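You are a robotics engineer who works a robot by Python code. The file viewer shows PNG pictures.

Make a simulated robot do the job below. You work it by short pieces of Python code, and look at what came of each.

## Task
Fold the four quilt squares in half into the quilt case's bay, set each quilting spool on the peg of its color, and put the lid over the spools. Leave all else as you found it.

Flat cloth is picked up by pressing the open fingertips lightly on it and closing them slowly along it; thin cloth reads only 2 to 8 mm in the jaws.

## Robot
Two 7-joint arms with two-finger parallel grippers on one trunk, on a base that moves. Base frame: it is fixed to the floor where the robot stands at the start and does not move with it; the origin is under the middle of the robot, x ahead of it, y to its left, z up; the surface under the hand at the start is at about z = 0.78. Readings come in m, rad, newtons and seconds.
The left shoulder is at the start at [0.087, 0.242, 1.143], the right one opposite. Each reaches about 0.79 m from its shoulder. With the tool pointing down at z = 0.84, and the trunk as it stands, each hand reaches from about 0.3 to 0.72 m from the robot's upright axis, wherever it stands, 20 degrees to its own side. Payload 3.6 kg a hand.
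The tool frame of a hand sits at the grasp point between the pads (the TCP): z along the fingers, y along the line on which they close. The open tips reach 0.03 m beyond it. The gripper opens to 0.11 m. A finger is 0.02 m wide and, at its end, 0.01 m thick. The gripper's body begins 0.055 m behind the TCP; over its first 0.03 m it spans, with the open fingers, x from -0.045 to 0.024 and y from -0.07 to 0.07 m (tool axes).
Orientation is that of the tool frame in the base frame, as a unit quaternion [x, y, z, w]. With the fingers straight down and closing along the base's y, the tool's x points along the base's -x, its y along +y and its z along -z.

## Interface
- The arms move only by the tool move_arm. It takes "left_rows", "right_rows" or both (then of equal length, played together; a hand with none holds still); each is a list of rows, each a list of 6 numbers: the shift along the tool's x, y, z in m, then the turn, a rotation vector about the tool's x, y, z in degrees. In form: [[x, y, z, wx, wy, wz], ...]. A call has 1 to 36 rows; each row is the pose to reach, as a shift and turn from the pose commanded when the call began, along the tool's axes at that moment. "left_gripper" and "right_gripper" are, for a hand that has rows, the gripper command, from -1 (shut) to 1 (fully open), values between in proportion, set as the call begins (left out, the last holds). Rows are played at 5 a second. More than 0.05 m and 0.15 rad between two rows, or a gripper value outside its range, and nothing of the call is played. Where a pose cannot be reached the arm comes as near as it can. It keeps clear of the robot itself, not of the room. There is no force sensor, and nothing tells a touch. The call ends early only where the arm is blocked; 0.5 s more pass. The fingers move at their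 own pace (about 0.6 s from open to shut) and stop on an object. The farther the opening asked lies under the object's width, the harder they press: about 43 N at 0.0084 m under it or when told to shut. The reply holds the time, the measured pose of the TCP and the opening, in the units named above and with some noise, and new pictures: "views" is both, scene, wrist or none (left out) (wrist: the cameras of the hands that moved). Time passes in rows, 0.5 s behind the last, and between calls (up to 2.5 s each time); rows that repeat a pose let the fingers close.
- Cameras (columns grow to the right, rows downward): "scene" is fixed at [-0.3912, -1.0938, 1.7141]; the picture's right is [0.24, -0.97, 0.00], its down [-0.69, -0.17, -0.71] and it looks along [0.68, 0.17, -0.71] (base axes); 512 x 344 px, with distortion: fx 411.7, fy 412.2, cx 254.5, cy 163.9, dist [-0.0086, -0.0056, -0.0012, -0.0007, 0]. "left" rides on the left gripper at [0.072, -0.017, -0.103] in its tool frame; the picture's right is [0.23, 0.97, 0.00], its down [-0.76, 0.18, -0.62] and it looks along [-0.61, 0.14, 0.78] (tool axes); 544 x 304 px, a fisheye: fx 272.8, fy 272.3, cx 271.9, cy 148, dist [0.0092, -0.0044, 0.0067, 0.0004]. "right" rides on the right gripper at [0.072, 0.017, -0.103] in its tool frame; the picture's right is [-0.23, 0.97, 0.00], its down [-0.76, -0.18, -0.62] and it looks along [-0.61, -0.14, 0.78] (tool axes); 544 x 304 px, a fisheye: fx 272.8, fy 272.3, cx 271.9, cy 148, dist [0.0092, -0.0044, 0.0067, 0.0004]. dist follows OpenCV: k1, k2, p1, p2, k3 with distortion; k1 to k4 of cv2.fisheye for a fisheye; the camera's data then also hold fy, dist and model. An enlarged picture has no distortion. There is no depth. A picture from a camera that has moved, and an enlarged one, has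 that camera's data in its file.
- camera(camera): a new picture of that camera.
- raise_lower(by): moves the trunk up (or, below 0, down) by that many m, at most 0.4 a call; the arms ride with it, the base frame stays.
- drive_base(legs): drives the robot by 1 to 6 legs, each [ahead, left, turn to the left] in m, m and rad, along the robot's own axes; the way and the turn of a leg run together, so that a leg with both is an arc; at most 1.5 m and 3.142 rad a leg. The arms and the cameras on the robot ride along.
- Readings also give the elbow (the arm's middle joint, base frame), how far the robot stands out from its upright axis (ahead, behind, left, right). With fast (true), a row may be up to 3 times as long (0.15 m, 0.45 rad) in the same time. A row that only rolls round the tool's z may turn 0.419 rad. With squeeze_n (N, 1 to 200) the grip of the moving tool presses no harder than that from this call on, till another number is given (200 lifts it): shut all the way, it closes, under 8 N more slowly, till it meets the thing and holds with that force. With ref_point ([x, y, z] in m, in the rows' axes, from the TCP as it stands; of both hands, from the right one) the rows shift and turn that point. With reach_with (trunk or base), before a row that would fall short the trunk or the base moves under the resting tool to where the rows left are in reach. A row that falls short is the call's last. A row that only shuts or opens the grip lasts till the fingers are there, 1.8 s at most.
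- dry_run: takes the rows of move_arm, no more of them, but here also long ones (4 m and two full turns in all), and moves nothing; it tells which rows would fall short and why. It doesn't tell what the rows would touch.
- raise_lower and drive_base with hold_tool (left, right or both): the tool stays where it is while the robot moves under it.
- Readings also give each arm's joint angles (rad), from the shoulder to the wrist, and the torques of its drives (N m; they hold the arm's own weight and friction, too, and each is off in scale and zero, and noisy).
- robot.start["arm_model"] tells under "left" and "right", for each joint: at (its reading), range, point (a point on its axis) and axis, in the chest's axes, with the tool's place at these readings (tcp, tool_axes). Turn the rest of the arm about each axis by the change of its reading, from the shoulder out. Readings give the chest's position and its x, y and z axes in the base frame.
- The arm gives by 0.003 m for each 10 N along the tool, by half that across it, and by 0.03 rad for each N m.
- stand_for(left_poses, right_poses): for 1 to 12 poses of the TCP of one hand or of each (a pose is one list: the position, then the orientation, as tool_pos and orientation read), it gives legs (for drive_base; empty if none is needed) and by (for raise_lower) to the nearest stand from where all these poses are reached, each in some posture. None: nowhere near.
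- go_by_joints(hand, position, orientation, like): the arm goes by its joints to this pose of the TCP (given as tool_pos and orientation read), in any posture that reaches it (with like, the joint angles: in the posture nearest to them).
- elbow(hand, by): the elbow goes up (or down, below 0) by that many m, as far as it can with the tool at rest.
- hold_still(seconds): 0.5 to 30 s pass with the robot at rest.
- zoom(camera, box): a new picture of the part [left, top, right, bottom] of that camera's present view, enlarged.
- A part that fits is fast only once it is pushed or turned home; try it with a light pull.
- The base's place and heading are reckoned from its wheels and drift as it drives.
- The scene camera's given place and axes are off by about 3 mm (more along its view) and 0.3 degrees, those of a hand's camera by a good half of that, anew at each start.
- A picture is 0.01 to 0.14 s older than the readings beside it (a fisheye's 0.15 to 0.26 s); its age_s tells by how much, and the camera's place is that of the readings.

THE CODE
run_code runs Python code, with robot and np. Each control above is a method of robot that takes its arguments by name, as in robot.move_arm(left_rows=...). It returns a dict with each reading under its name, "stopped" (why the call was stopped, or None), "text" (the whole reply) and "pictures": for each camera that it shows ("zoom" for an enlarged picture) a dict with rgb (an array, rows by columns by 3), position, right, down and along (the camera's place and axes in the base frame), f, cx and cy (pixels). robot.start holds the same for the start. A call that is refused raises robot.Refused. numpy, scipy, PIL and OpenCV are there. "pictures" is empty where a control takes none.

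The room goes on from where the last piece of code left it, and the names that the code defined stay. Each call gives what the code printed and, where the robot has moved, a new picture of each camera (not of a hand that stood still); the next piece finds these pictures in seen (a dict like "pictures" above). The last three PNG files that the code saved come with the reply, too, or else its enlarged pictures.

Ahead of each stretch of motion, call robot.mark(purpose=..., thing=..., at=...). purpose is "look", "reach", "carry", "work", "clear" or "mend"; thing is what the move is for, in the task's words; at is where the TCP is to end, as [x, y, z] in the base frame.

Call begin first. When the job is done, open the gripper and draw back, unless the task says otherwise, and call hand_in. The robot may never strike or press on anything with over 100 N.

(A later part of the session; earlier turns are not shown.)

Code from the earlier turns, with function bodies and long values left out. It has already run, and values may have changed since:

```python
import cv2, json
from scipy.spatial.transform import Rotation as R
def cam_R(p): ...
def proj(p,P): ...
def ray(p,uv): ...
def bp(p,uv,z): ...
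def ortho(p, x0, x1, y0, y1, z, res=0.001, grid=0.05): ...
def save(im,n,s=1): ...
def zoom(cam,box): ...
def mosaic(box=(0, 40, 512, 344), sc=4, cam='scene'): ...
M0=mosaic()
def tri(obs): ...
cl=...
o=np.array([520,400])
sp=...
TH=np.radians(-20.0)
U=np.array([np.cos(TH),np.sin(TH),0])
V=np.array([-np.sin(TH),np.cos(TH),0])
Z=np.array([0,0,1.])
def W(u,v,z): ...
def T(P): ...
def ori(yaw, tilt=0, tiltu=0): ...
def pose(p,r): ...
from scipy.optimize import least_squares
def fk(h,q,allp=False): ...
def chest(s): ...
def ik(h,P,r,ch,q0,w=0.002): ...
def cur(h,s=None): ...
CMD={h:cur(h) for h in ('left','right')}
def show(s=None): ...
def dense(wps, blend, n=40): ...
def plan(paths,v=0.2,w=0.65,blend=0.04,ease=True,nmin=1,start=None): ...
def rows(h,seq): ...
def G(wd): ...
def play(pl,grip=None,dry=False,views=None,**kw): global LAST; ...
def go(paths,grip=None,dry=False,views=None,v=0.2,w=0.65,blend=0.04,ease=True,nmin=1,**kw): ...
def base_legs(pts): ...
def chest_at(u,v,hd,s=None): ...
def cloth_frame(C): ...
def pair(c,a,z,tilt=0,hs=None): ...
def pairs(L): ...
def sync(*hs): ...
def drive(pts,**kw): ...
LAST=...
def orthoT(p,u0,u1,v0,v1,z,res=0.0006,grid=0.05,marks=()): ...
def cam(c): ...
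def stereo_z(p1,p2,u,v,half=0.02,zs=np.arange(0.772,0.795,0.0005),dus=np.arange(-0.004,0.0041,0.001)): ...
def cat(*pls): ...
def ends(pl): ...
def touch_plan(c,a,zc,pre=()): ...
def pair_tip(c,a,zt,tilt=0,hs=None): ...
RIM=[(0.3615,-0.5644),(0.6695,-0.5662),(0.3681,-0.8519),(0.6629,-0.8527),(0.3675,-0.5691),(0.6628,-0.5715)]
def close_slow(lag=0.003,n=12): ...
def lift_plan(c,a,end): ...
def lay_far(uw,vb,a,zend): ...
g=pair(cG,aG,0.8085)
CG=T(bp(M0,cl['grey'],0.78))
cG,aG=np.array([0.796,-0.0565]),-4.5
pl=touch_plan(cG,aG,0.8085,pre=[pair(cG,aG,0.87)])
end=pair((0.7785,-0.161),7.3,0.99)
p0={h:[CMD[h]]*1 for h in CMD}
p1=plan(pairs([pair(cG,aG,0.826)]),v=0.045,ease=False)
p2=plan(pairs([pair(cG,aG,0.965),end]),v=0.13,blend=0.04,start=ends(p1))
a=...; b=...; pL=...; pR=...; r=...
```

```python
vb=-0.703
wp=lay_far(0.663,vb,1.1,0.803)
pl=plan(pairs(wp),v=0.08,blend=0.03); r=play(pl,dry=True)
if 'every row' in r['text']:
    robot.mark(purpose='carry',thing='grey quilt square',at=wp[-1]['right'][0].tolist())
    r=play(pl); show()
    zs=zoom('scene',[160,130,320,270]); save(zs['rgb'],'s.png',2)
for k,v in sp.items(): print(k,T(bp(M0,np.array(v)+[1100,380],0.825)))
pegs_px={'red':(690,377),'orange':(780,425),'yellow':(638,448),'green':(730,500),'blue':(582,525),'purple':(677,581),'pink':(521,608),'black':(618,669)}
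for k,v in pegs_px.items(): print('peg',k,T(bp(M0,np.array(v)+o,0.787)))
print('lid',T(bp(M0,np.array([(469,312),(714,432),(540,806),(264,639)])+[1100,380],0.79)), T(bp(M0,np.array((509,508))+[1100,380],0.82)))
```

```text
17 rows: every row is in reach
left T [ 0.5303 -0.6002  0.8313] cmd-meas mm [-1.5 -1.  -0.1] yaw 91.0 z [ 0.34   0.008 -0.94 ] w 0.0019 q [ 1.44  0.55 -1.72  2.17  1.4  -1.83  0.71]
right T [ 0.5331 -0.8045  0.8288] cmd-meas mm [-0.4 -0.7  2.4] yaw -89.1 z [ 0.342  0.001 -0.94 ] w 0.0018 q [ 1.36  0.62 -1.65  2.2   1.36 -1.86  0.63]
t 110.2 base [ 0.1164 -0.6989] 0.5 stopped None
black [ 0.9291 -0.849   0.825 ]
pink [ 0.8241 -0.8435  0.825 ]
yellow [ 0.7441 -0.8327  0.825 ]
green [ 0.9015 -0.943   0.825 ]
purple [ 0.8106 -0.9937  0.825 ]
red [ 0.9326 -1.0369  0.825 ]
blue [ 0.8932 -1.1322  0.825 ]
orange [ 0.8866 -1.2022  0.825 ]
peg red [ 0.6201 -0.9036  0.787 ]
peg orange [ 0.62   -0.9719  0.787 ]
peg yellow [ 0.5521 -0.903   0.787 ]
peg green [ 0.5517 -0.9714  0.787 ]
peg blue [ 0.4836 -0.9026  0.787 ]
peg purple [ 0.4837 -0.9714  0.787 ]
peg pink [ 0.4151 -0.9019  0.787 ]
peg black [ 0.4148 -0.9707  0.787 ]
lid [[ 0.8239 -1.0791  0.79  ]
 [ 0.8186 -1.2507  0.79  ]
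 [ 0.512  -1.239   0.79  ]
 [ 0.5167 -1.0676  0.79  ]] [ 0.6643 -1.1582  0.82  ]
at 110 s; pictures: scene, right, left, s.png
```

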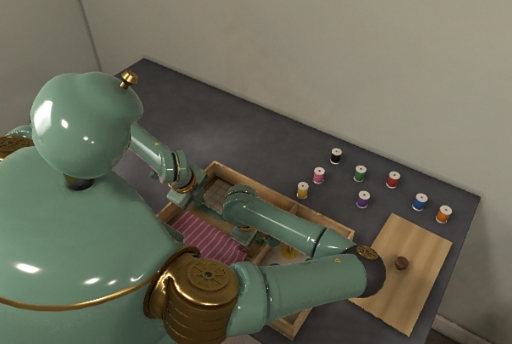

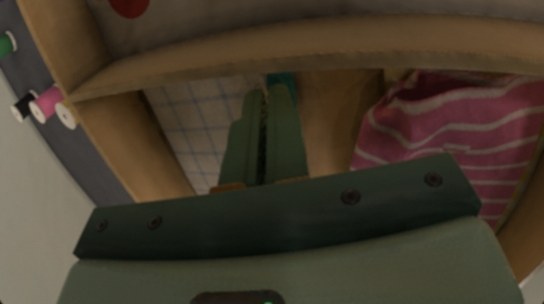

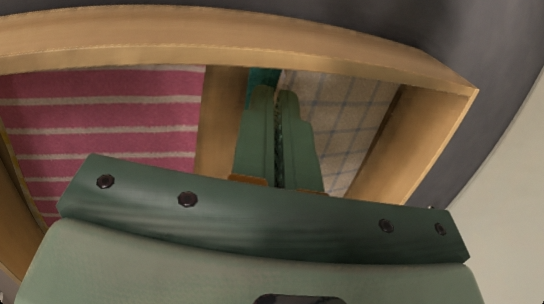

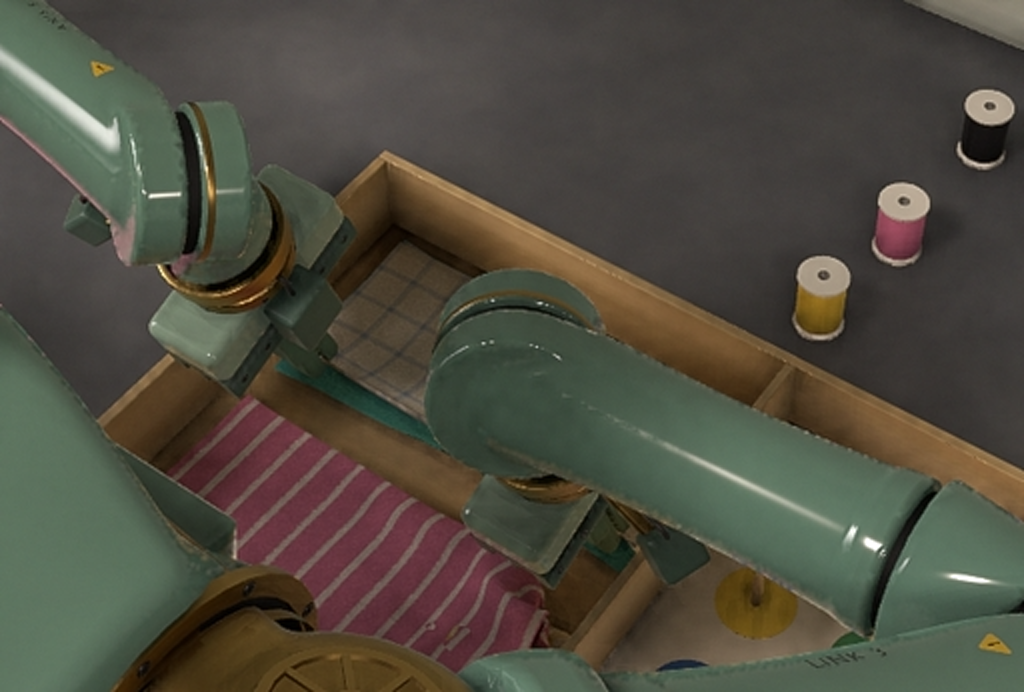

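```python
SP={k:T(bp(M0,np.array(v)+[1100,380],0.825))[:2] for k,v in sp.items()}
PG={k:T(bp(M0,np.array(v)+o,0.787))[:2] for k,v in pegs_px.items()}
cp,cR=chest(LAST); b=LAST['robot x, y, heading']; print(R.from_rotvec([0,0,-b[2]]).apply(cp+cR@[0.0193,-0.2416,0]-[b[0],b[1],0]))
for q4 in (0.5,0.6,0.7,2.2,2.3,2.4,2.5):
    P,A,pts=fk('right',[0,0,0,q4,0,0,0],True); print(q4,np.linalg.norm(pts[5]-pts[1]))
def sh(st):
    a=np.radians(st[2]); return np.array([st[0]+0.087*np.cos(a)+0.242*np.sin(a),st[1]+0.087*np.sin(a)-0.242*np.cos(a)])
res=[]
for u in (0.15,0.17,0.19,0.21,0.23):
  for v in np.arange(-1.0,-0.4,0.02):
    for hd in range(0,41,5):
        s=sh((u,v,hd)); ok=[]
        for k in SP:
            if np.linalg.norm(SP[k]-s)<0.572 and np.linalg.norm(PG[k]-s)>0.25 and np.linalg.norm(PG[k]-[u,v])>0.31: ok.append(k)
        res.append((len(ok),u,round(v,2),hd,ok))
res.sort(key=lambda r:(-r[0],r[3]))
seen_=set()
for r_ in res:
    t=tuple(r_[4])
    if r_[0]>=3 and (t,r_[1]) not in seen_: seen_.add((t,r_[1])); print(r_)
```

```text
[ 0.0846 -0.2398  1.1431]
0.5 0.5957678093516042
0.6 0.5904380874244513
0.7 0.5836350987960957
2.2 0.3247627944728777
2.3 0.2990524318080493
2.4 0.27261414295304365
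2.5 0.24552031999454635
(5, 0.23, np.float64(-0.48), 30, ['black', 'pink', 'yellow', 'green', 'purple'])
(5, 0.21, np.float64(-0.5), 35, ['black', 'pink', 'yellow', 'green', 'purple'])
(5, 0.19, np.float64(-0.52), 40, ['black', 'pink', 'yellow', 'green', 'purple'])
(4, 0.23, np.float64(-0.94), 15, ['yellow', 'green', 'red', 'orange'])
(4, 0.17, np.float64(-1.0), 20, ['yellow', 'purple', 'blue', 'orange'])
(4, 0.21, np.float64(-0.96), 20, ['yellow', 'green', 'red', 'orange'])
(4, 0.23, np.float64(-0.5), 20, ['black', 'yellow', 'green', 'purple'])
(4, 0.15, np.float64(-1.0), 25, ['yellow', 'purple', 'blue', 'orange'])
(4, 0.21, np.float64(-0.52), 25, ['black', 'yellow', 'green', 'purple'])
(4, 0.23, np.float64(-0.46), 25, ['black', 'pink', 'yellow', 'purple'])
(4, 0.19, np.float64(-1.0), 30, ['yellow', 'green', 'red', 'orange'])
(4, 0.19, np.float64(-0.54), 30, ['black', 'yellow', 'green', 'purple'])
(4, 0.21, np.float64(-0.48), 30, ['black', 'pink', 'yellow', 'purple'])
(4, 0.17, np.float64(-1.0), 35, ['yellow', 'red', 'blue', 'orange'])
(4, 0.17, np.float64(-0.56), 35, ['black', 'yellow', 'green', 'purple'])
(4, 0.19, np.float64(-0.5), 35, ['black', 'pink', 'yellow', 'purple'])
(4, 0.15, np.float64(-1.0), 40, ['yellow', 'red', 'blue', 'orange'])
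(3, 0.17, np.float64(-1.0), 15, ['yellow', 'purple', 'orange'])
(3, 0.21, np.float64(-0.44), 15, ['pink', 'yellow', 'purple'])
(3, 0.23, np.float64(-0.96), 15, ['yellow', 'red', 'orange'])
(3, 0.23, np.float64(-0.5), 15, ['black', 'yellow', 'purple'])
(3, 0.23, np.float64(-0.44), 15, ['pink', 'yellow', 'purple'])
(3, 0.17, np.float64(-0.96), 20, ['yellow', 'blue', 'orange'])
(3, 0.19, np.float64(-0.46), 20, ['pink', 'yellow', 'purple'])
(3, 0.21, np.float64(-0.94), 20, ['yellow', 'red', 'orange'])
(3, 0.21, np.float64(-0.52), 20, ['black', 'yellow', 'purple'])
(3, 0.23, np.float64(-0.52), 20, ['black', 'green', 'purple'])
(3, 0.15, np.float64(-0.98), 25, ['yellow', 'blue', 'orange'])
(3, 0.19, np.float64(-0.96), 25, ['yellow', 'red', 'orange'])
(3, 0.17, np.float64(-0.94), 30, ['yellow', 'red', 'orange'])
(3, 0.17, np.float64(-0.48), 30, ['pink', 'yellow', 'purple'])
(3, 0.19, np.float64(-0.52), 30, ['black', 'yellow', 'purple'])
(3, 0.21, np.float64(-0.54), 30, ['black', 'green', 'purple'])
(3, 0.15, np.float64(-0.5), 35, ['pink', 'yellow', 'purple'])
(3, 0.19, np.float64(-0.56), 35, ['black', 'green', 'purple'])
(3, 0.15, np.float64(-0.98), 40, ['yellow', 'red', 'orange'])
(3, 0.17, np.float64(-0.54), 40, ['black', 'yellow', 'purple'])
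at 110 s; pictures: none, as the robot has not moved
```

```python
def as_here(st,P,r):
    b=LAST['robot x, y, heading']; Rz=R.from_rotvec([0,0,b[2]-(TH+np.radians(st[2]))])
    return Rz.apply(P-W(st[0],st[1],0))+[b[0],b[1],0],Rz*r
def test(st,ks,yaw):
    for k in ks:
        s_,p_=SP[k],PG[k]
        L=[(W(*s_,0.9),ori(yaw)),(W(*s_,0.818),ori(yaw)),(W(*s_,0.9),ori(yaw)),(W(*p_,0.9),ori(yaw)),(W(*p_,0.825),ori(yaw))]
        r=robot.dry_run(right_rows=rows('right',[as_here(st,*x) for x in L]))
        ch=chest_at(*st); q=np.array([1.5,0.5,-1.5,1.5,1.9,-1.9,0.2])
        print(st,k,r['text'][:230]); print('    ',ik('right',*L[1],ch,q)[0].round(2),ik('right',*L[3],ch,q)[0].round(2))
test((0.21,-0.49,32),['pink','black','purple','green'],-90)
test((0.19,-0.95,25),['red','blue','orange','green'],-90)
```

```text
(0.21, -0.49, 32) pink right hand would fall short: row 5 (row 5: the arm would meet the robot's body; short by 0.02 m and 0.0 rad; another posture of the arm reaches the last pose; with reach_with the robot looks for a place from which the rows are in 
     [ 1.42  1.66 -1.71  1.5   2.   -1.29 -0.82] [ 0.49  2.57 -2.2   2.45  0.89  0.09 -0.9 ]
(0.21, -0.49, 32) black every row is in reach
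     [ 1.23  1.28 -1.33  0.82  2.09 -1.51 -1.06] [ 0.45  2.46 -2.24  2.19  0.55  0.34 -0.66]
(0.21, -0.49, 32) purple every row is in reach
     [ 1.51  1.7  -1.92  1.07  2.27 -1.26 -1.39] [ 0.28  2.41 -1.98  2.16  0.51  0.37 -0.42]
(0.21, -0.49, 32) green every row is in reach
     [ 1.14  1.34 -1.32  0.61  2.22 -1.49 -1.36] [ 1.16  2.57 -1.82  2.07  2.07 -0.98 -1.4 ]
(0.19, -0.95, 25) red every row is in reach
     [ 1.45  0.56 -1.36  0.64  1.88 -1.67 -0.57] [ 1.62  0.71 -1.6   2.12  2.   -1.85  0.87]
(0.19, -0.95, 25) blue every row is in reach
     [ 1.35  0.94 -1.34  1.1   1.9  -1.65 -0.49] [ 1.69  0.47 -1.73  2.44  1.94 -1.8   1.41]
(0.19, -0.95, 25) orange every row is in reach
     [ 1.32  1.08 -1.34  1.11  1.93 -1.6  -0.63] [ 1.58  0.95 -1.57  2.29  1.99 -1.85  0.8 ]
(0.19, -0.95, 25) green every row is in reach
     [ 1.46  0.44 -1.39  0.73  1.86 -1.68 -0.34] [ 1.6   0.88 -1.64  2.49  1.95 -1.86  1.07]
at 110 s; pictures: scene
```

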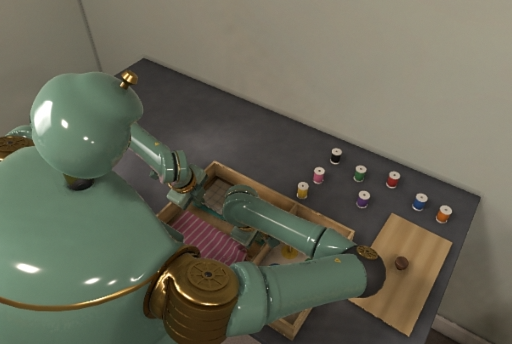

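```python
a1=pair_tip((0.529,vb),1.1,0.828,16); a2=pair_tip((0.55,vb),1.1,0.885,6)
tgtR=(W(0.744,-0.825,0.90),ori(-90)); tgtL=(W(0.50,-0.46,0.98),ori(90))
robot.mark(purpose='clear',thing='grey quilt square',at=tgtR[0].tolist())
p0={h:[CMD[h]]*2 for h in CMD}
pl=cat(p0,plan({'left':[a1['left'],a2['left'],tgtL],'right':[a1['right'],a2['right'],tgtR]},v=0.16))
r=play(pl,dry=True)
r=play(pl,grip=G(0.034),squeeze_n=200); show()
zs=zoom('scene',[160,130,320,270]); save(zs['rgb'],'s.png',2)
b=zoom('right',[190,0,350,160]); save(b['rgb'],'r.png',1.5)
```

```text
13 rows: every row is in reach
left T [ 0.5008 -0.4597  0.9803] cmd-meas mm [-0.8 -0.3 -0.3] yaw 89.9 z [-0.003 -0.    -1.   ] w 0.0337 q [ 1.82  1.05 -1.54  2.29  2.3  -1.97  0.31]
right T [ 0.7436 -0.8224  0.8992] cmd-meas mm [ 0.4 -2.6  0.8] yaw -90.0 z [ 0.001 -0.006 -1.   ] w 0.0337 q [ 1.57  0.27 -1.38  1.01  1.97 -1.94 -0.21]
t 113.5 base [ 0.1163 -0.6989] 0.5 stopped None
at 113 s; pictures: scene, right, left, s.png, r.png
```

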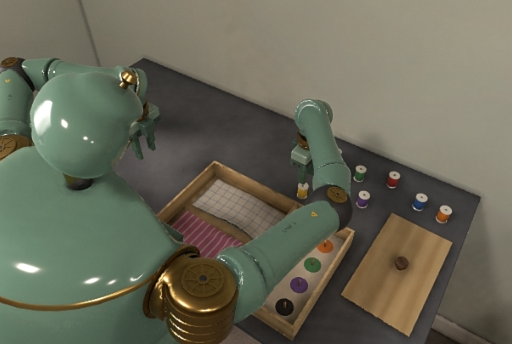

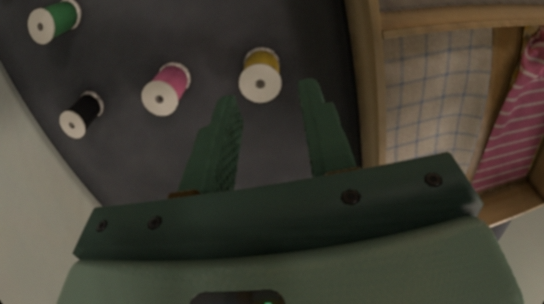

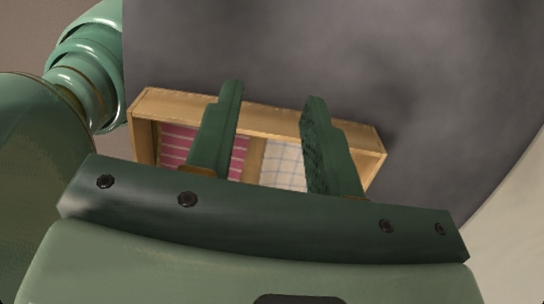

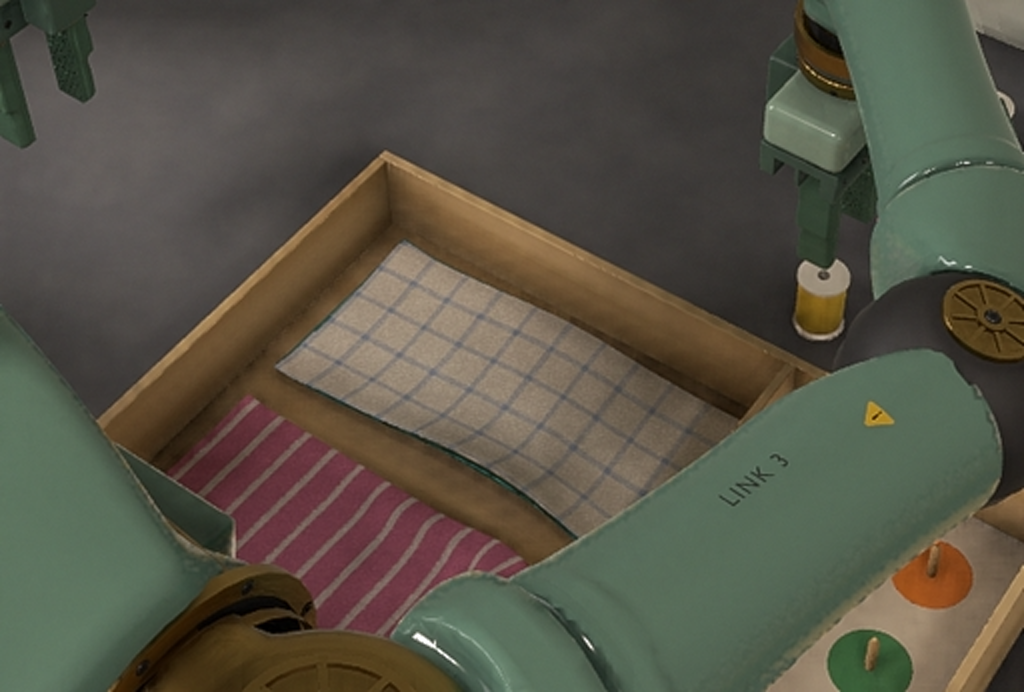

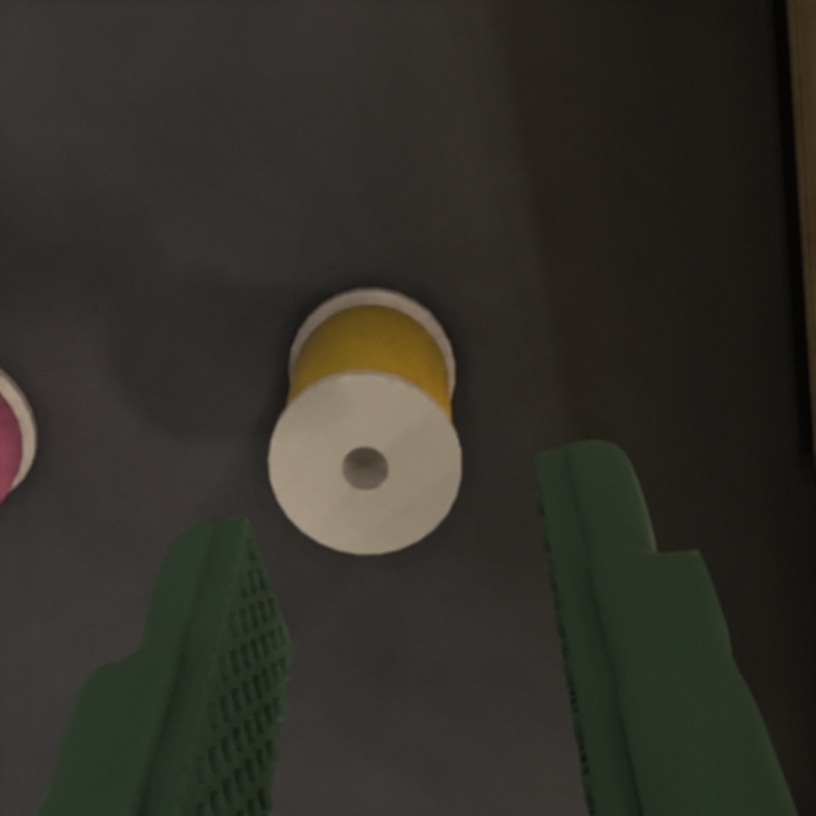

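```python
from scipy.ndimage import map_coordinates, gaussian_filter
def zoom_at(cam_,P,half=45):
    p=cam(cam_); uv=proj(p,np.array(P)); H0,W0=p['rgb'].shape[:2]
    l=int(np.clip(uv[0]-half,0,W0-2*half)); t=int(np.clip(uv[1]-half,0,H0-2*half))
    return zoom(cam_,[l,t,l+2*half,t+2*half])
def samp(p,P,ch=None):
    uv=proj(p,P); im=p['rgb'].astype(float)
    return np.stack([map_coordinates(gaussian_filter(im[...,c],1.0),[uv[...,1],uv[...,0]],order=1,mode='nearest') for c in range(3)],-1)
def fit_circle(p,c,z,r0,dr,sign,angs=None,feat=None,it=3,fixr=None):
    # sign=+1: brighter outside; -1: darker outside. c in table coords
    c=np.array(c[:2],float); angs=np.radians(np.arange(0,360,5) if angs is None else np.array(angs))
    for k in range(it):
        rs=np.arange(r0-dr,r0+dr,0.00005)
        uu=c[0]+np.cos(angs)[:,None]*rs; vv=c[1]+np.sin(angs)[:,None]*rs
        I=samp(p,uu[...,None]*U+vv[...,None]*V+z*Z); I=I.min(-1) if feat is None else feat(I)
        g=gaussian_filter(I,(0,3),order=(0,1),mode='nearest')*sign; j=g.argmax(1); w=g.max(1)
        pts=np.stack([uu[np.arange(len(j)),j],vv[np.arange(len(j)),j]],1); ok=w>0.25*np.median(w)
        f=lambda x:(np.linalg.norm(pts[ok]-x[:2],axis=1)-(fixr or x[2]))*1e3
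        s=least_squares(f,np.r_[c,r0],loss='cauchy',f_scale=0.15); c=s.x[:2]; r0=fixr or s.x[2]; dr=max(dr*0.6,0.001)
    return c,r0,np.median(np.abs(s.fun))
c0=T(bp(b,(365/1.5,468/1.5),0.825)); print(c0)
for z in (0.82,0.825,0.83):
    c=T(bp(b,(365/1.5,468/1.5),z))
    print(z,'hole',fit_circle(b,c,z,0.004,0.002,1),'top',fit_circle(b,c,z,0.0165,0.003,-1))
for z in (0.78,0.783):
    print(z,'bottom',fit_circle(b,c0,z,0.0165,0.004,-1,angs=np.arange(-175,-5,4)))
```

```text
[ 0.7519 -0.8167  0.825 ]
0.82 hole (array([ 0.7528, -0.8145]), np.float64(0.0036914421250115194), np.float64(0.004579263655619037)) top (array([ 0.7527, -0.8147]), np.float64(0.015769486444997646), np.float64(0.11145784833541117))
0.825 hole (array([ 0.752 , -0.8167]), np.float64(0.0035902521131402996), np.float64(0.003917098617450343)) top (array([ 0.7519, -0.817 ]), np.float64(0.015339392516807026), np.float64(0.09995207814146156))
0.83 hole (array([ 0.7512, -0.8189]), np.float64(0.003489203311523733), np.float64(0.002936488022914005)) top (array([ 0.7512, -0.8192]), np.float64(0.014904295890149542), np.float64(0.11619747165108815))
0.78 bottom (array([ 0.7528, -0.8147]), np.float64(0.015591820105316952), np.float64(0.032321492009240727))
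0.783 bottom (array([ 0.7525, -0.8158]), np.float64(0.015376251364634835), np.float64(0.03735070050040791))
at 113 s; pictures: none, as the robot has not moved
```

```python
ZT=0.822; RS=0.01555; ZG=0.817
YAW=-90
def grasp_spool(c,name,yaw=None):
    rr=ori(YAW if yaw is None else yaw); P=W(c[0],c[1],ZG)
    robot.mark(purpose='reach',thing=name+' quilting spool',at=P.tolist())
    go({'right':[(W(c[0],c[1],0.868),rr),(P,rr)]},grip=G(0.054),v=0.13,blend=0.015); show1()
    r=play({'right':[CMD['right']]},grip=-1,squeeze_n=15); show1()
    return r
def show1():
    p,r=cur('right'); m=r.as_matrix()
    print('R',T(p),'cmd-meas',np.round((T(CMD['right'][0])-T(p))*1e3,1),'yaw %.1f'%(np.degrees(np.arctan2(m[1,0],m[0,0])-TH)),'z',T(m[:,2]).round(3),'w',LAST['right_width'],'q',np.round(LAST['right_joint angles'],2),'t',LAST['time_s'],LAST['stopped'])
r=grasp_spool((0.7524,-0.8156),'yellow')
b=zoom('right',[180,40,350,210]); save(b['rgb'],'r.png',1.5)
```

```text
R [ 0.7512 -0.8135  0.8159] cmd-meas [ 1.2 -2.1  1.1] yaw -90.0 z [ 0.    -0.003 -1.   ] w 0.0542 q [ 1.44  0.16 -1.37  0.78  1.78 -1.74 -0.41] t 114.9 None
R [ 0.7516 -0.8137  0.816 ] cmd-meas [ 0.8 -1.9  1. ] yaw -90.1 z [-0.003 -0.    -1.   ] w 0.029 q [ 1.44  0.16 -1.36  0.77  1.78 -1.75 -0.42] t 117.1 None
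at 117 s; pictures: scene, right, r.png
```

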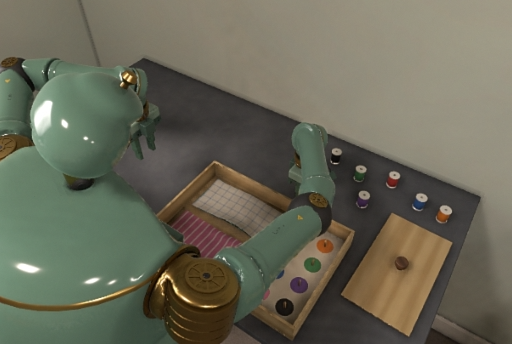

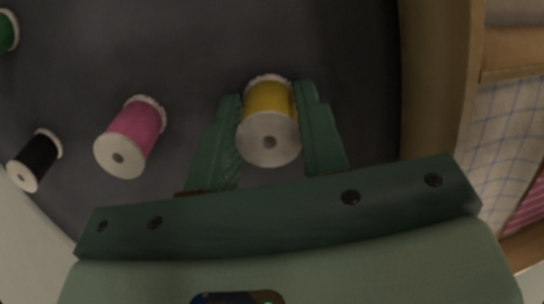

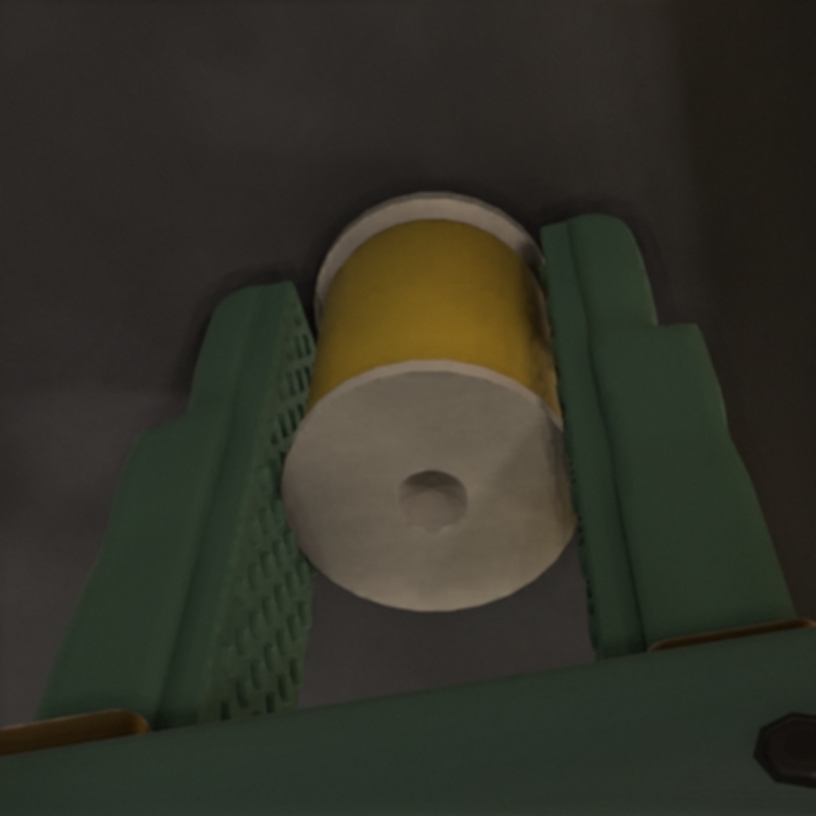

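```python
ZC=0.905; ZH=0.868
def carry_to(pg,name,yaw=None,v=0.18):
    rr=ori(YAW if yaw is None else yaw); p=CMD['right'][0]
    robot.mark(purpose='carry',thing=name+' quilting spool',at=W(pg[0],pg[1],0.824).tolist())
    wp=[(np.array([p[0],p[1],ZC]),CMD['right'][1])] if p[2]<ZC-0.01 else []
    wp+=[(W(pg[0],pg[1],ZC),rr),(W(pg[0],pg[1],ZH),rr)]
    r=go({'right':wp},v=v,blend=0.03); show1(); return r
r=carry_to((0.557,-0.894),'yellow')
b=zoom('right',[170,10,360,200]); save(b['rgb'],'r.png',1.5)
full=cam('right'); save(orthoT(full,0.36,0.70,-1.0,-0.8,0.787,0.0004,0.02),'o.png')
```

```text
R [ 0.556  -0.8933  0.8657] cmd-meas [ 1.  -0.7  2.3] yaw -90.1 z [ 0.  0. -1.] w 0.029 q [ 1.42  0.84 -1.46  2.03  1.91 -1.87  0.22] t 119.7 None
at 120 s; pictures: scene, right, r.png, o.png
```

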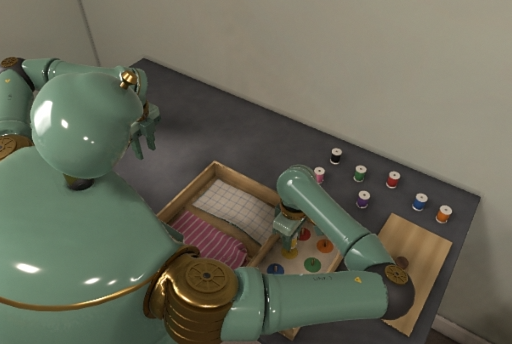

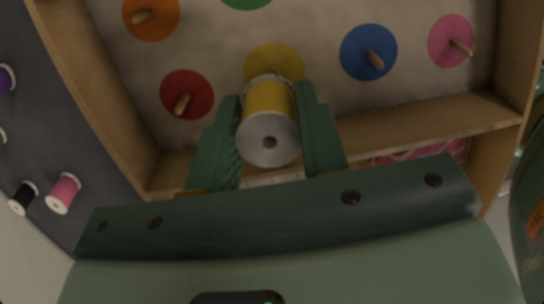

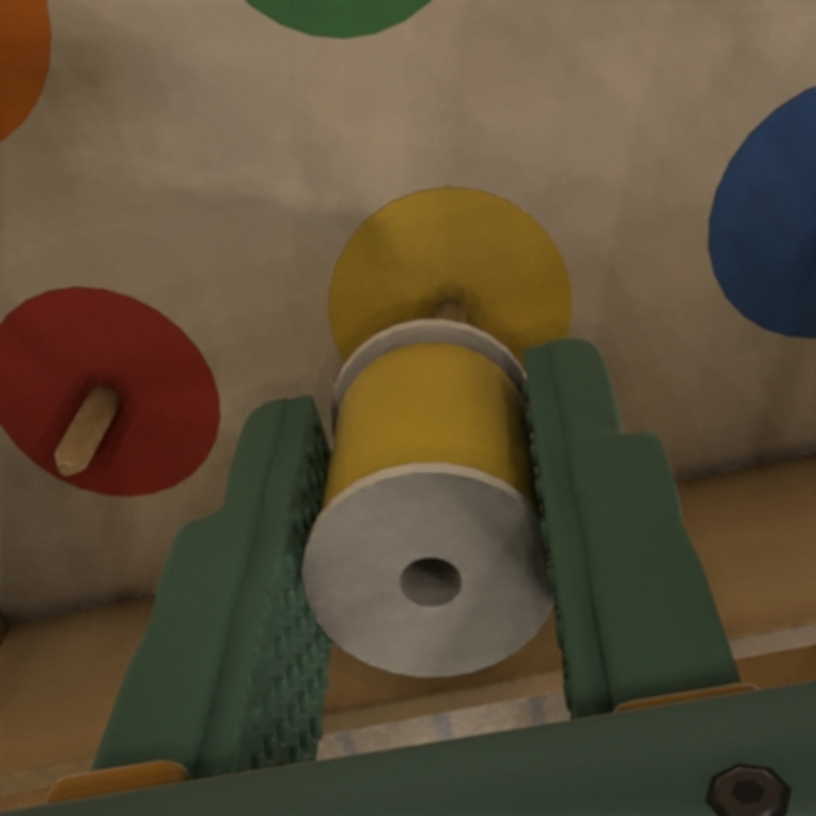

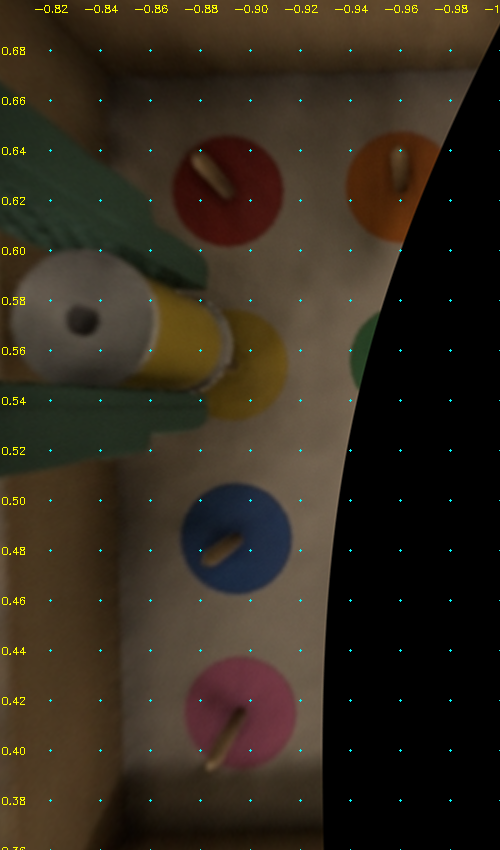

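```python
def sat(I): return (I.max(-1)-I.min(-1))/(I.max(-1)+1e-3)*100
def fit_disc(p,c,z,angs=None,r0=0.022,fixr=None,dr=0.005):
    # edge by colour distance from the disc's own colour
    c=np.array(c[:2],float); a=np.radians(np.arange(-140,-39,10))
    inner=samp(p,(c[0]+0.013*np.cos(a))[:,None]*U+(c[1]+0.013*np.sin(a))[:,None]*V+z*Z); col=np.median(inner,0)
    feat=lambda I:np.linalg.norm(np.log(I+8)-np.log(col+8),axis=-1)
    return fit_circle(p,c,z,r0,dr,1,angs=angs,feat=feat,fixr=fixr)
zs_={}
for k,c,an in [('red',(0.624,-0.891),None),('yellow',(0.554,-0.893),np.arange(-190,10,4)),('blue',(0.485,-0.894),None),('pink',(0.415,-0.896),None)]:
    zs_[k]=zoom_at('right',W(*c,0.787))
    print(k,[fit_disc(zs_[k],c,z,an) for z in (0.787,0.79)])
for k in PG:
    print('scene',k,fit_disc(M0,T(bp(M0,np.array(pegs_px[k])+o,0.79)),0.79,np.r_[np.arange(50,360,5)]))
def held(p):
    tp,tr=cur('right'); c=T(tp); zt=tp[2]+(ZT-0.816)
    hc,hr,e1=fit_circle(p,c,zt,0.0036,0.0033,1)
    tc,trad,e2=fit_circle(p,hc,zt,RS,0.002,-1,angs=np.r_[np.arange(20,160,4),np.arange(-160,-20,4)])
    bc,br,e3=fit_circle(p,hc,zt-0.040,RS,0.003,-1,angs=np.arange(-160,-19,3),fixr=RS)
    return hc,hr,tc,trad,bc,(e1,e2,e3)
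print(held(b))
```

```text
red [(array([ 0.6235, -0.8904]), np.float64(0.0223888269199751), np.float64(0.047762227015493014)), (array([ 0.6221, -0.8917]), np.float64(0.02201159210209859), np.float64(0.047699542064844405))]
yellow [(array([ 0.5539, -0.892 ]), np.float64(0.02249812400177809), np.float64(0.04680975271063002)), (array([ 0.5537, -0.8933]), np.float64(0.022122158228953036), np.float64(0.045573886830284696))]
blue [(array([ 0.4844, -0.8938]), np.float64(0.022413379142870428), np.float64(0.04621397654296609)), (array([ 0.4853, -0.895 ]), np.float64(0.02204013258746871), np.float64(0.04621401387295068))]
pink [(array([ 0.4147, -0.8955]), np.float64(0.02259841147561942), np.float64(0.05323682257500975)), (array([ 0.4168, -0.8967]), np.float64(0.022219111263530628), np.float64(0.053776658504025784))]
scene red (array([ 0.6188, -0.9037]), np.float64(0.02163465016441247), np.float64(0.11495784492882195))
scene orange (array([ 0.6187, -0.9722]), np.float64(0.021635993669913613), np.float64(0.10771463697729043))
scene yellow (array([ 0.5505, -0.9035]), np.float64(0.021681194748898288), np.float64(0.11330123392072275))
scene green (array([ 0.5503, -0.9718]), np.float64(0.021741658285906698), np.float64(0.09498565485517238))
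scene blue (array([ 0.4821, -0.903 ]), np.float64(0.02170924122089605), np.float64(0.0988271275560431))
scene purple (array([ 0.482 , -0.9715]), np.float64(0.02183817068472775), np.float64(0.09412255730066772))
scene pink (array([ 0.4137, -0.9027]), np.float64(0.022205449218055562), np.float64(0.1456959571550301))
scene black (array([ 0.4135, -0.9712]), np.float64(0.021631337955343954), np.float64(0.09534730291305832))
(array([ 0.5562, -0.8949]), np.float64(0.0036132712479843322), array([ 0.5561, -0.8955]), np.float64(0.015644137666964732), array([ 0.5562, -0.895 ]), (np.float64(0.01550903832692966), np.float64(0.10426752246912342), np.float64(0.07205241699768938)))
at 120 s; pictures: 218_zoom.png, 220_zoom.png, 222_zoom.png
```

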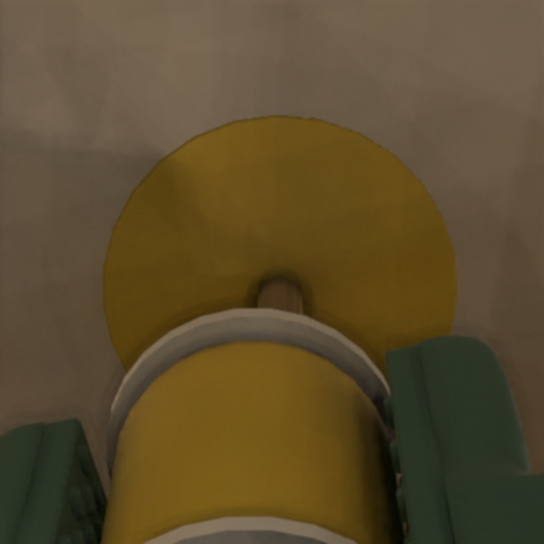

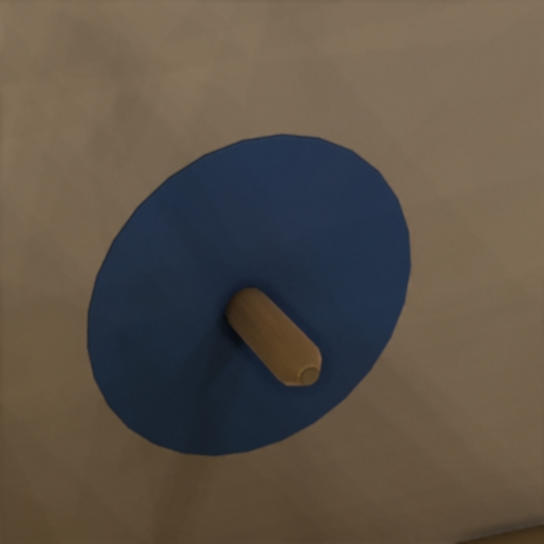

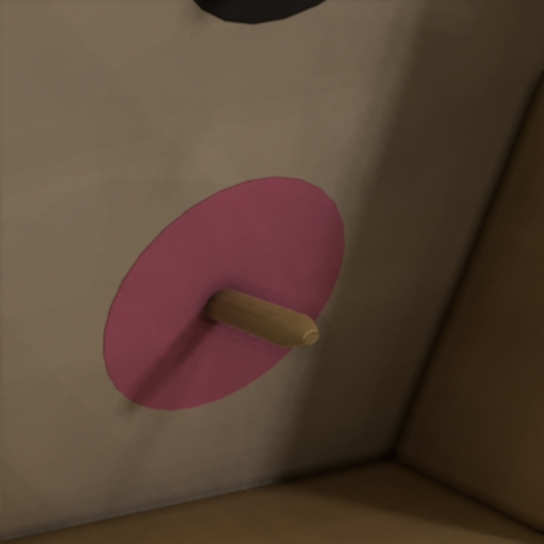

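```python
for k,uv,c in [('blue',(309,375),(0.4853,-0.895)),('pink',(311,336),(0.4168,-0.8967))]:
    print([ (z,(T(bp(zs_[k],uv,z))[:2]-c).round(4)) for z in (0.812,0.814,0.816,0.818)])
ZF=0.790; RD=0.02205
def measure(pg,zf=ZF):
    tp,tr=cur('right')
    b=zoom('right',[170,10,360,200]); hc,hr,tc,trad,bc,e=held(b)
    dc,dr_,e2=fit_disc(b,pg,zf,np.arange(-175,-4,3),fixr=RD)
    dc2,dr2,_=fit_disc(b,dc,zf,np.arange(-175,-4,3),dr=0.002)
    print('peg',dc,'free',dc2,round(dr2,4),'e',round(e2,2),'| hole',hc,'top r',round(trad,4),'bottom',bc,np.round(e,2),'| offset mm',((dc-bc)*1e3).round(1))
    im=b['rgb'].copy(); a=np.radians(np.arange(0,360,12))
    for c,r_,z,col in ((dc,RD,zf,(0,255,0)),(bc,RS,tp[2]+ZT-0.816-0.04,(0,255,255)),(hc,0.0036,tp[2]+ZT-0.816,(255,0,255))):
        for uv in proj(b,(c[0]+r_*np.cos(a))[:,None]*U+(c[1]+r_*np.sin(a))[:,None]*V+z*Z): cv2.circle(im,(int(round(uv[0])),int(round(uv[1]))),1,col,-1)
    save(im,'r.png')
    return dc,bc,hc
dc,bc,hc=measure((0.5537,-0.8933))
def shift(d,zmeas):
    p,q=CMD['right']; tp=cur('right')[0]
    return (p+W(d[0],d[1],zmeas-tp[2]),q)
r=go({'right':[shift(dc-bc,0.855)]},v=0.03,nmin=3); show1()
dc,bc,hc=measure(dc)
```

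```text
[(0.812, array([-0.0015,  0.0017])), (0.814, array([-0.0008,  0.0008])), (0.816, array([-0.0001, -0.0002])), (0.818, array([ 0.0006, -0.0011]))]
[(0.812, array([-0.0032,  0.0015])), (0.814, array([-0.0016,  0.0006])), (0.816, array([ 0.    , -0.0003])), (0.818, array([ 0.0016, -0.0012]))]
peg [ 0.5537 -0.8933] free [ 0.5537 -0.8935] 0.022 e 0.05 | hole [ 0.5562 -0.8949] top r 0.0156 bottom [ 0.5562 -0.895 ] [0.01 0.1  0.07] | offset mm [-2.4  1.7]
R [ 0.5538 -0.891   0.8583] cmd-meas [ 0.7 -1.3 -1. ] yaw -90.1 z [ 0.003  0.    -1.   ] w 0.029 q [ 1.41  0.83 -1.47  2.03  1.88 -1.86  0.22] t 120.6 None
peg [ 0.5533 -0.8931] free [ 0.5533 -0.8928] 0.0223 e 0.05 | hole [ 0.5537 -0.892 ] top r 0.0159 bottom [ 0.5535 -0.8926] [0.01 0.1  0.03] | offset mm [-0.2 -0.5]
at 121 s; pictures: scene, right, r.png
```

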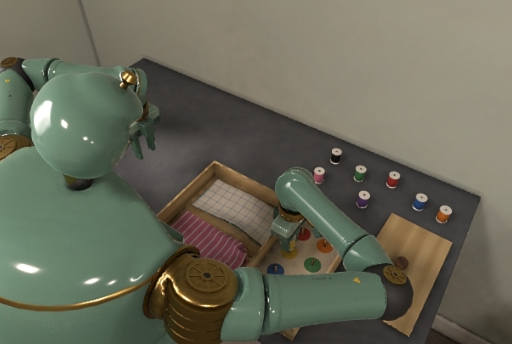

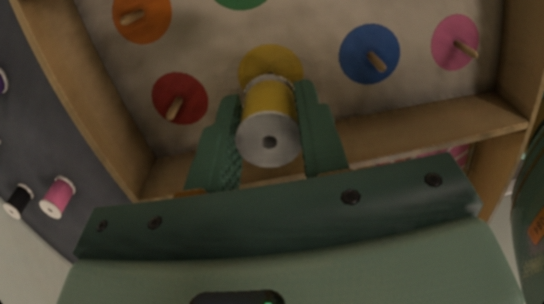

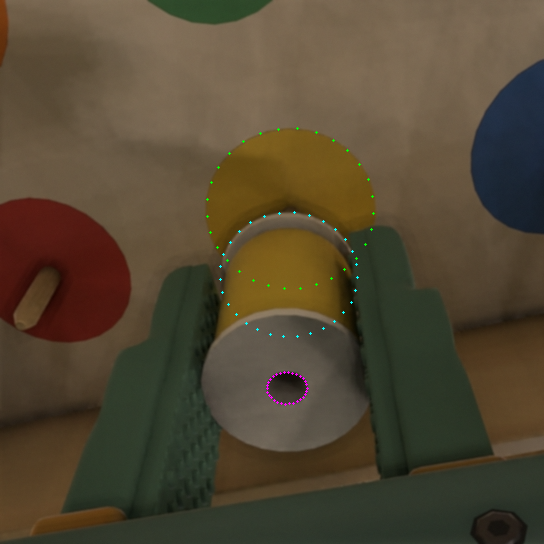

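```python
ZP=0.8265
def hole_px():
    b=zoom('right',[230,100,310,180]); tp=cur('right')[0]
    hc,hr,e=fit_circle(b,T(tp),tp[2]+ZT-0.816,0.0036,0.0033,1); return proj(b,W(*hc,tp[2]+ZT-0.816)).round(1)
h0=hole_px()
r=go({'right':[shift(dc-bc,ZP)]},v=0.04); show1(); print(h0,hole_px(),LAST['right_joint torques'])
b=zoom('right',[170,10,360,200]); save(b['rgb'],'r.png')
```

```text
R [ 0.5533 -0.8919  0.8287] cmd-meas [ 1.  -0.8 -3.2] yaw -90.0 z [ 0.003  0.    -1.   ] w 0.0292 q [ 1.34  0.83 -1.47  2.    1.79 -1.8   0.18] t 122.3 None
[267.2 290.3] [266.4 309.1] [10.64, 0.2, 3.2, 1.24, 0.39, 0.71, 0.04]
at 122 s; pictures: scene, right, r.png
```

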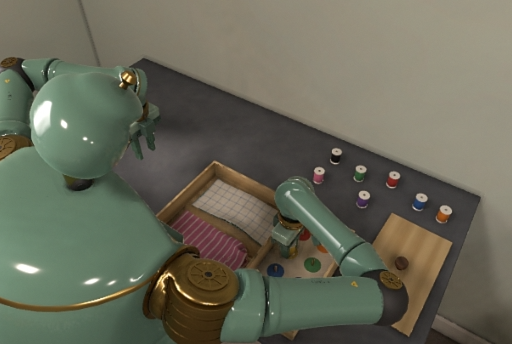

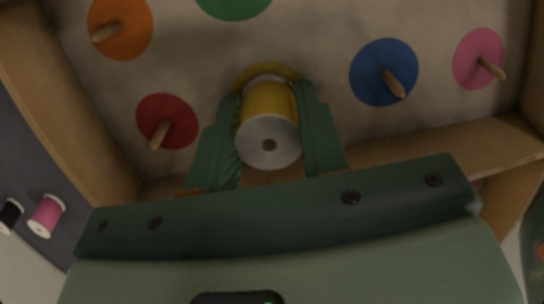

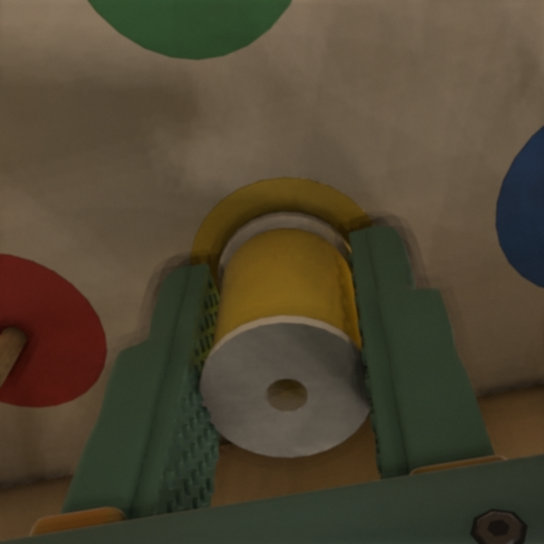

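```python
def release_to(name,P,yaw=None,v=0.2):
    rr=ori(YAW if yaw is None else yaw); p,q=CMD['right']
    robot.mark(purpose='clear',thing=name+' quilting spool',at=np.array(P).tolist())
    p0={'right':[(p+[0,0,0.001],q)]*2}
    p1=plan({'right':[(np.array([p[0],p[1],ZC]),q),(np.array(P),rr)]},v=v,blend=0.028,start=ends(p0))
    r=play(cat(p0,p1),grip=G(0.041),squeeze_n=200); show1(); return r
def find_spool(c):
    c=np.array(c[:2],float); p=zoom_at('right',W(*c,ZT),50)
    # coarse: whitest disc near the guess
    im=orthoT(p,c[0]-0.035,c[0]+0.035,c[1]-0.035,c[1]+0.035,ZT,0.0005,0).astype(np.float32).min(-1)
    yy,xx=np.mgrid[-40:41,-40:41]; rr=np.hypot(xx,yy)*0.0005
    K=((rr>0.005)&(rr<0.0145))/((rr>0.005)&(rr<0.0145)).sum()-((rr>0.0165)&(rr<0.02))/((rr>0.0165)&(rr<0.02)).sum()
    s=cv2.filter2D(im,-1,K.astype(np.float32))[25:-25,25:-25]; i,j=np.unravel_index(s.argmax(),s.shape)
    c1=np.array([c[0]+0.035-(i+25)*0.0005,c[1]+0.035-(j+25)*0.0005])
    hc,hr,e=fit_circle(p,c1,ZT,0.0036,0.002,1); tc,tr,e2=fit_circle(p,hc,ZT,RS,0.002,-1)
    print('spool guess',c,'hole',hc,round(hr,4),'top',tc,round(tr,4),round(e,2),round(e2,2))
    ok=abs(tr-RS)<0.0008 and np.linalg.norm(hc-tc)<0.001
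    return hc,ok
full=release_to('yellow',W(0.755,-0.868,0.90))
zs=zoom('scene',[230,190,360,320]); save(zs['rgb'],'s.png',1.5)
robot.mark(purpose='reach',thing='pink quilting spool',at=W(0.829,-0.826,ZG).tolist())
r=drive([(0.19,-0.66,0.5)]); show1()
c,ok=find_spool((0.829,-0.826)); print(ok)
```

```text
R [ 0.7547 -0.8679  0.8981] cmd-meas [ 0.3 -0.1  1.9] yaw -90.0 z [ 0.001  0.002 -1.   ] w 0.0412 q [ 1.56  0.34 -1.35  0.97  1.96 -1.94 -0.32] t 125.1 None
R [ 0.8293 -0.8296  0.8984] cmd-meas [0. 0. 0.] yaw -90.0 z [ 0.003  0.    -1.   ] w 0.0412 q [ 1.56  0.34 -1.35  0.97  1.96 -1.94 -0.32] t 127.0 None
spool guess [ 0.829 -0.826] hole [ 0.8347 -0.8224] 0.0037 top [ 0.8346 -0.8227] 0.0157 0.0 0.12
True
at 127 s; pictures: scene, right, left, s.png
```

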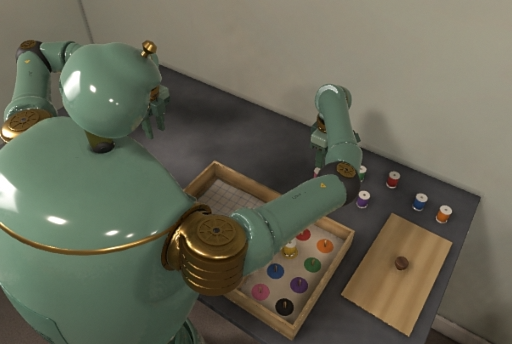

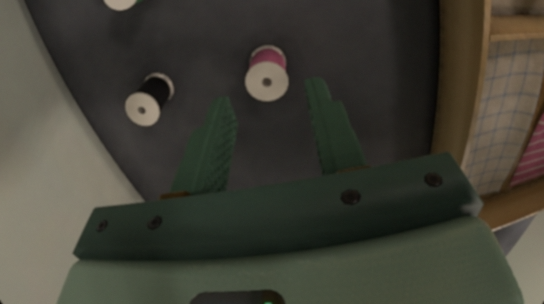

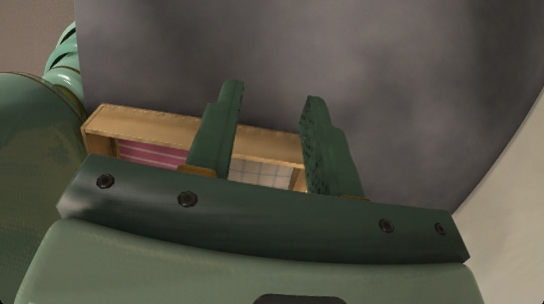

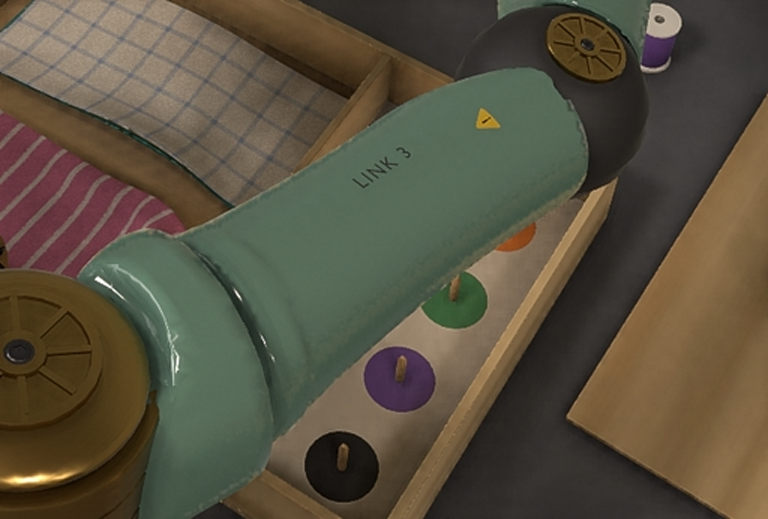

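```python
DZ=0.006
def held(p):
    tp,tr=cur('right'); c=T(tp); zt=tp[2]+DZ
    hc,hr,e1=fit_circle(p,c,zt,0.0036,0.0033,1)
    tc,trad,e2=fit_circle(p,hc,zt,RS,0.002,-1,angs=np.r_[np.arange(20,160,4),np.arange(-160,-20,4)])
    bc,br,e3=fit_circle(p,hc,zt-0.040,RS,0.0016,-1,angs=np.arange(-150,-29,3),fixr=RS)
    return hc,hr,tc,trad,bc,(e1,e2,e3)
def measure(pg,zf=ZF):
    tp,tr=cur('right')
    b=zoom('right',[170,0,360,190]); hc,hr,tc,trad,bc,e=held(b)
    dc,dr_,e2=fit_disc(b,pg,zf,np.arange(-175,-4,3),fixr=RD,dr=0.007)
    dc2,dr2,_=fit_disc(b,dc,zf,np.arange(-175,-4,3),dr=0.002)
    print('peg',dc,'free',dc2,round(dr2,4),'e',round(e2,2),'| hole',hc,'top r',round(trad,4),'bottom',bc,np.round(e,2),'| offset mm',((dc-bc)*1e3).round(1))
    im=b['rgb'].copy(); a=np.radians(np.arange(0,360,12))
    for c,r_,z,col in ((dc,RD,zf,(0,255,0)),(bc,RS,tp[2]+DZ-0.04,(0,255,255)),(hc,0.0036,tp[2]+DZ,(255,0,255))):
        for uv in proj(b,(c[0]+r_*np.cos(a))[:,None]*U+(c[1]+r_*np.sin(a))[:,None]*V+z*Z): cv2.circle(im,(int(round(uv[0])),int(round(uv[1]))),1,col,-1)
    save(im,'r.png')
    return dc,bc,hc
def pick(c,name,yaw=None):
    global DZ,ZP
    grasp_spool(c,name,yaw); zg=cur('right')[0][2]; DZ=ZT-zg; ZP=zg+0.012
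    assert 0.026<LAST['right_width']<0.032
def base_T():
    b=LAST['robot x, y, heading']; return np.r_[T([b[0],b[1],0])[:2],np.degrees(b[2]-TH)]
def carry_drive(pg,name,st,yaw=None):
    rr=ori(YAW if yaw is None else yaw); P,r_=as_here(st,W(pg[0],pg[1],ZC),rr); p,q=CMD['right']
    robot.mark(purpose='carry',thing=name+' quilting spool',at=W(pg[0],pg[1],0.828).tolist())
    pl=plan({'right':[(np.array([p[0],p[1],ZC]),q),(P,r_)]},v=0.2,blend=0.03)
    assert 'every row' in play(pl,dry=True)['text']
    play(pl); drive([st]); show1(); print('base',base_T())
pick(c,'pink')
carry_drive((0.4175,-0.897),'pink',(0.055,-0.67,0.5))
dc,bc,hc=measure((0.4175,-0.897))
```

```text
R [ 0.8329 -0.8222  0.8175] cmd-meas [ 1.8 -0.2 -0.5] yaw -90.0 z [ 0.  0. -1.] w 0.0539 q [ 1.44  0.23 -1.34  0.77  1.78 -1.75 -0.5 ] t 128.3 None
R [ 0.8335 -0.8225  0.8175] cmd-meas [ 1.2  0.2 -0.5] yaw -90.1 z [-0.004 -0.002 -1.   ] w 0.0293 q [ 1.44  0.23 -1.34  0.76  1.78 -1.75 -0.51] t 130.5 None
11 rows: every row is in reach
R [ 0.4194 -0.9009  0.904 ] cmd-meas [0. 0. 0.] yaw -90.1 z [-0.002 -0.003 -1.   ] w 0.0292 q [ 1.5   1.07 -1.47  2.38  2.01 -1.92  0.36] t 134.5 None
base [ 0.0542 -0.6732  0.5767]
peg [ 0.4247 -0.8969] free [ 0.4245 -0.8965] 0.0224 e 0.07 | hole [ 0.4208 -0.8984] top r 0.0162 bottom [ 0.4203 -0.8995] [0.01 0.11 0.04] | offset mm [4.4 2.5]
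at 135 s; pictures: scene, right, left, r.png
```

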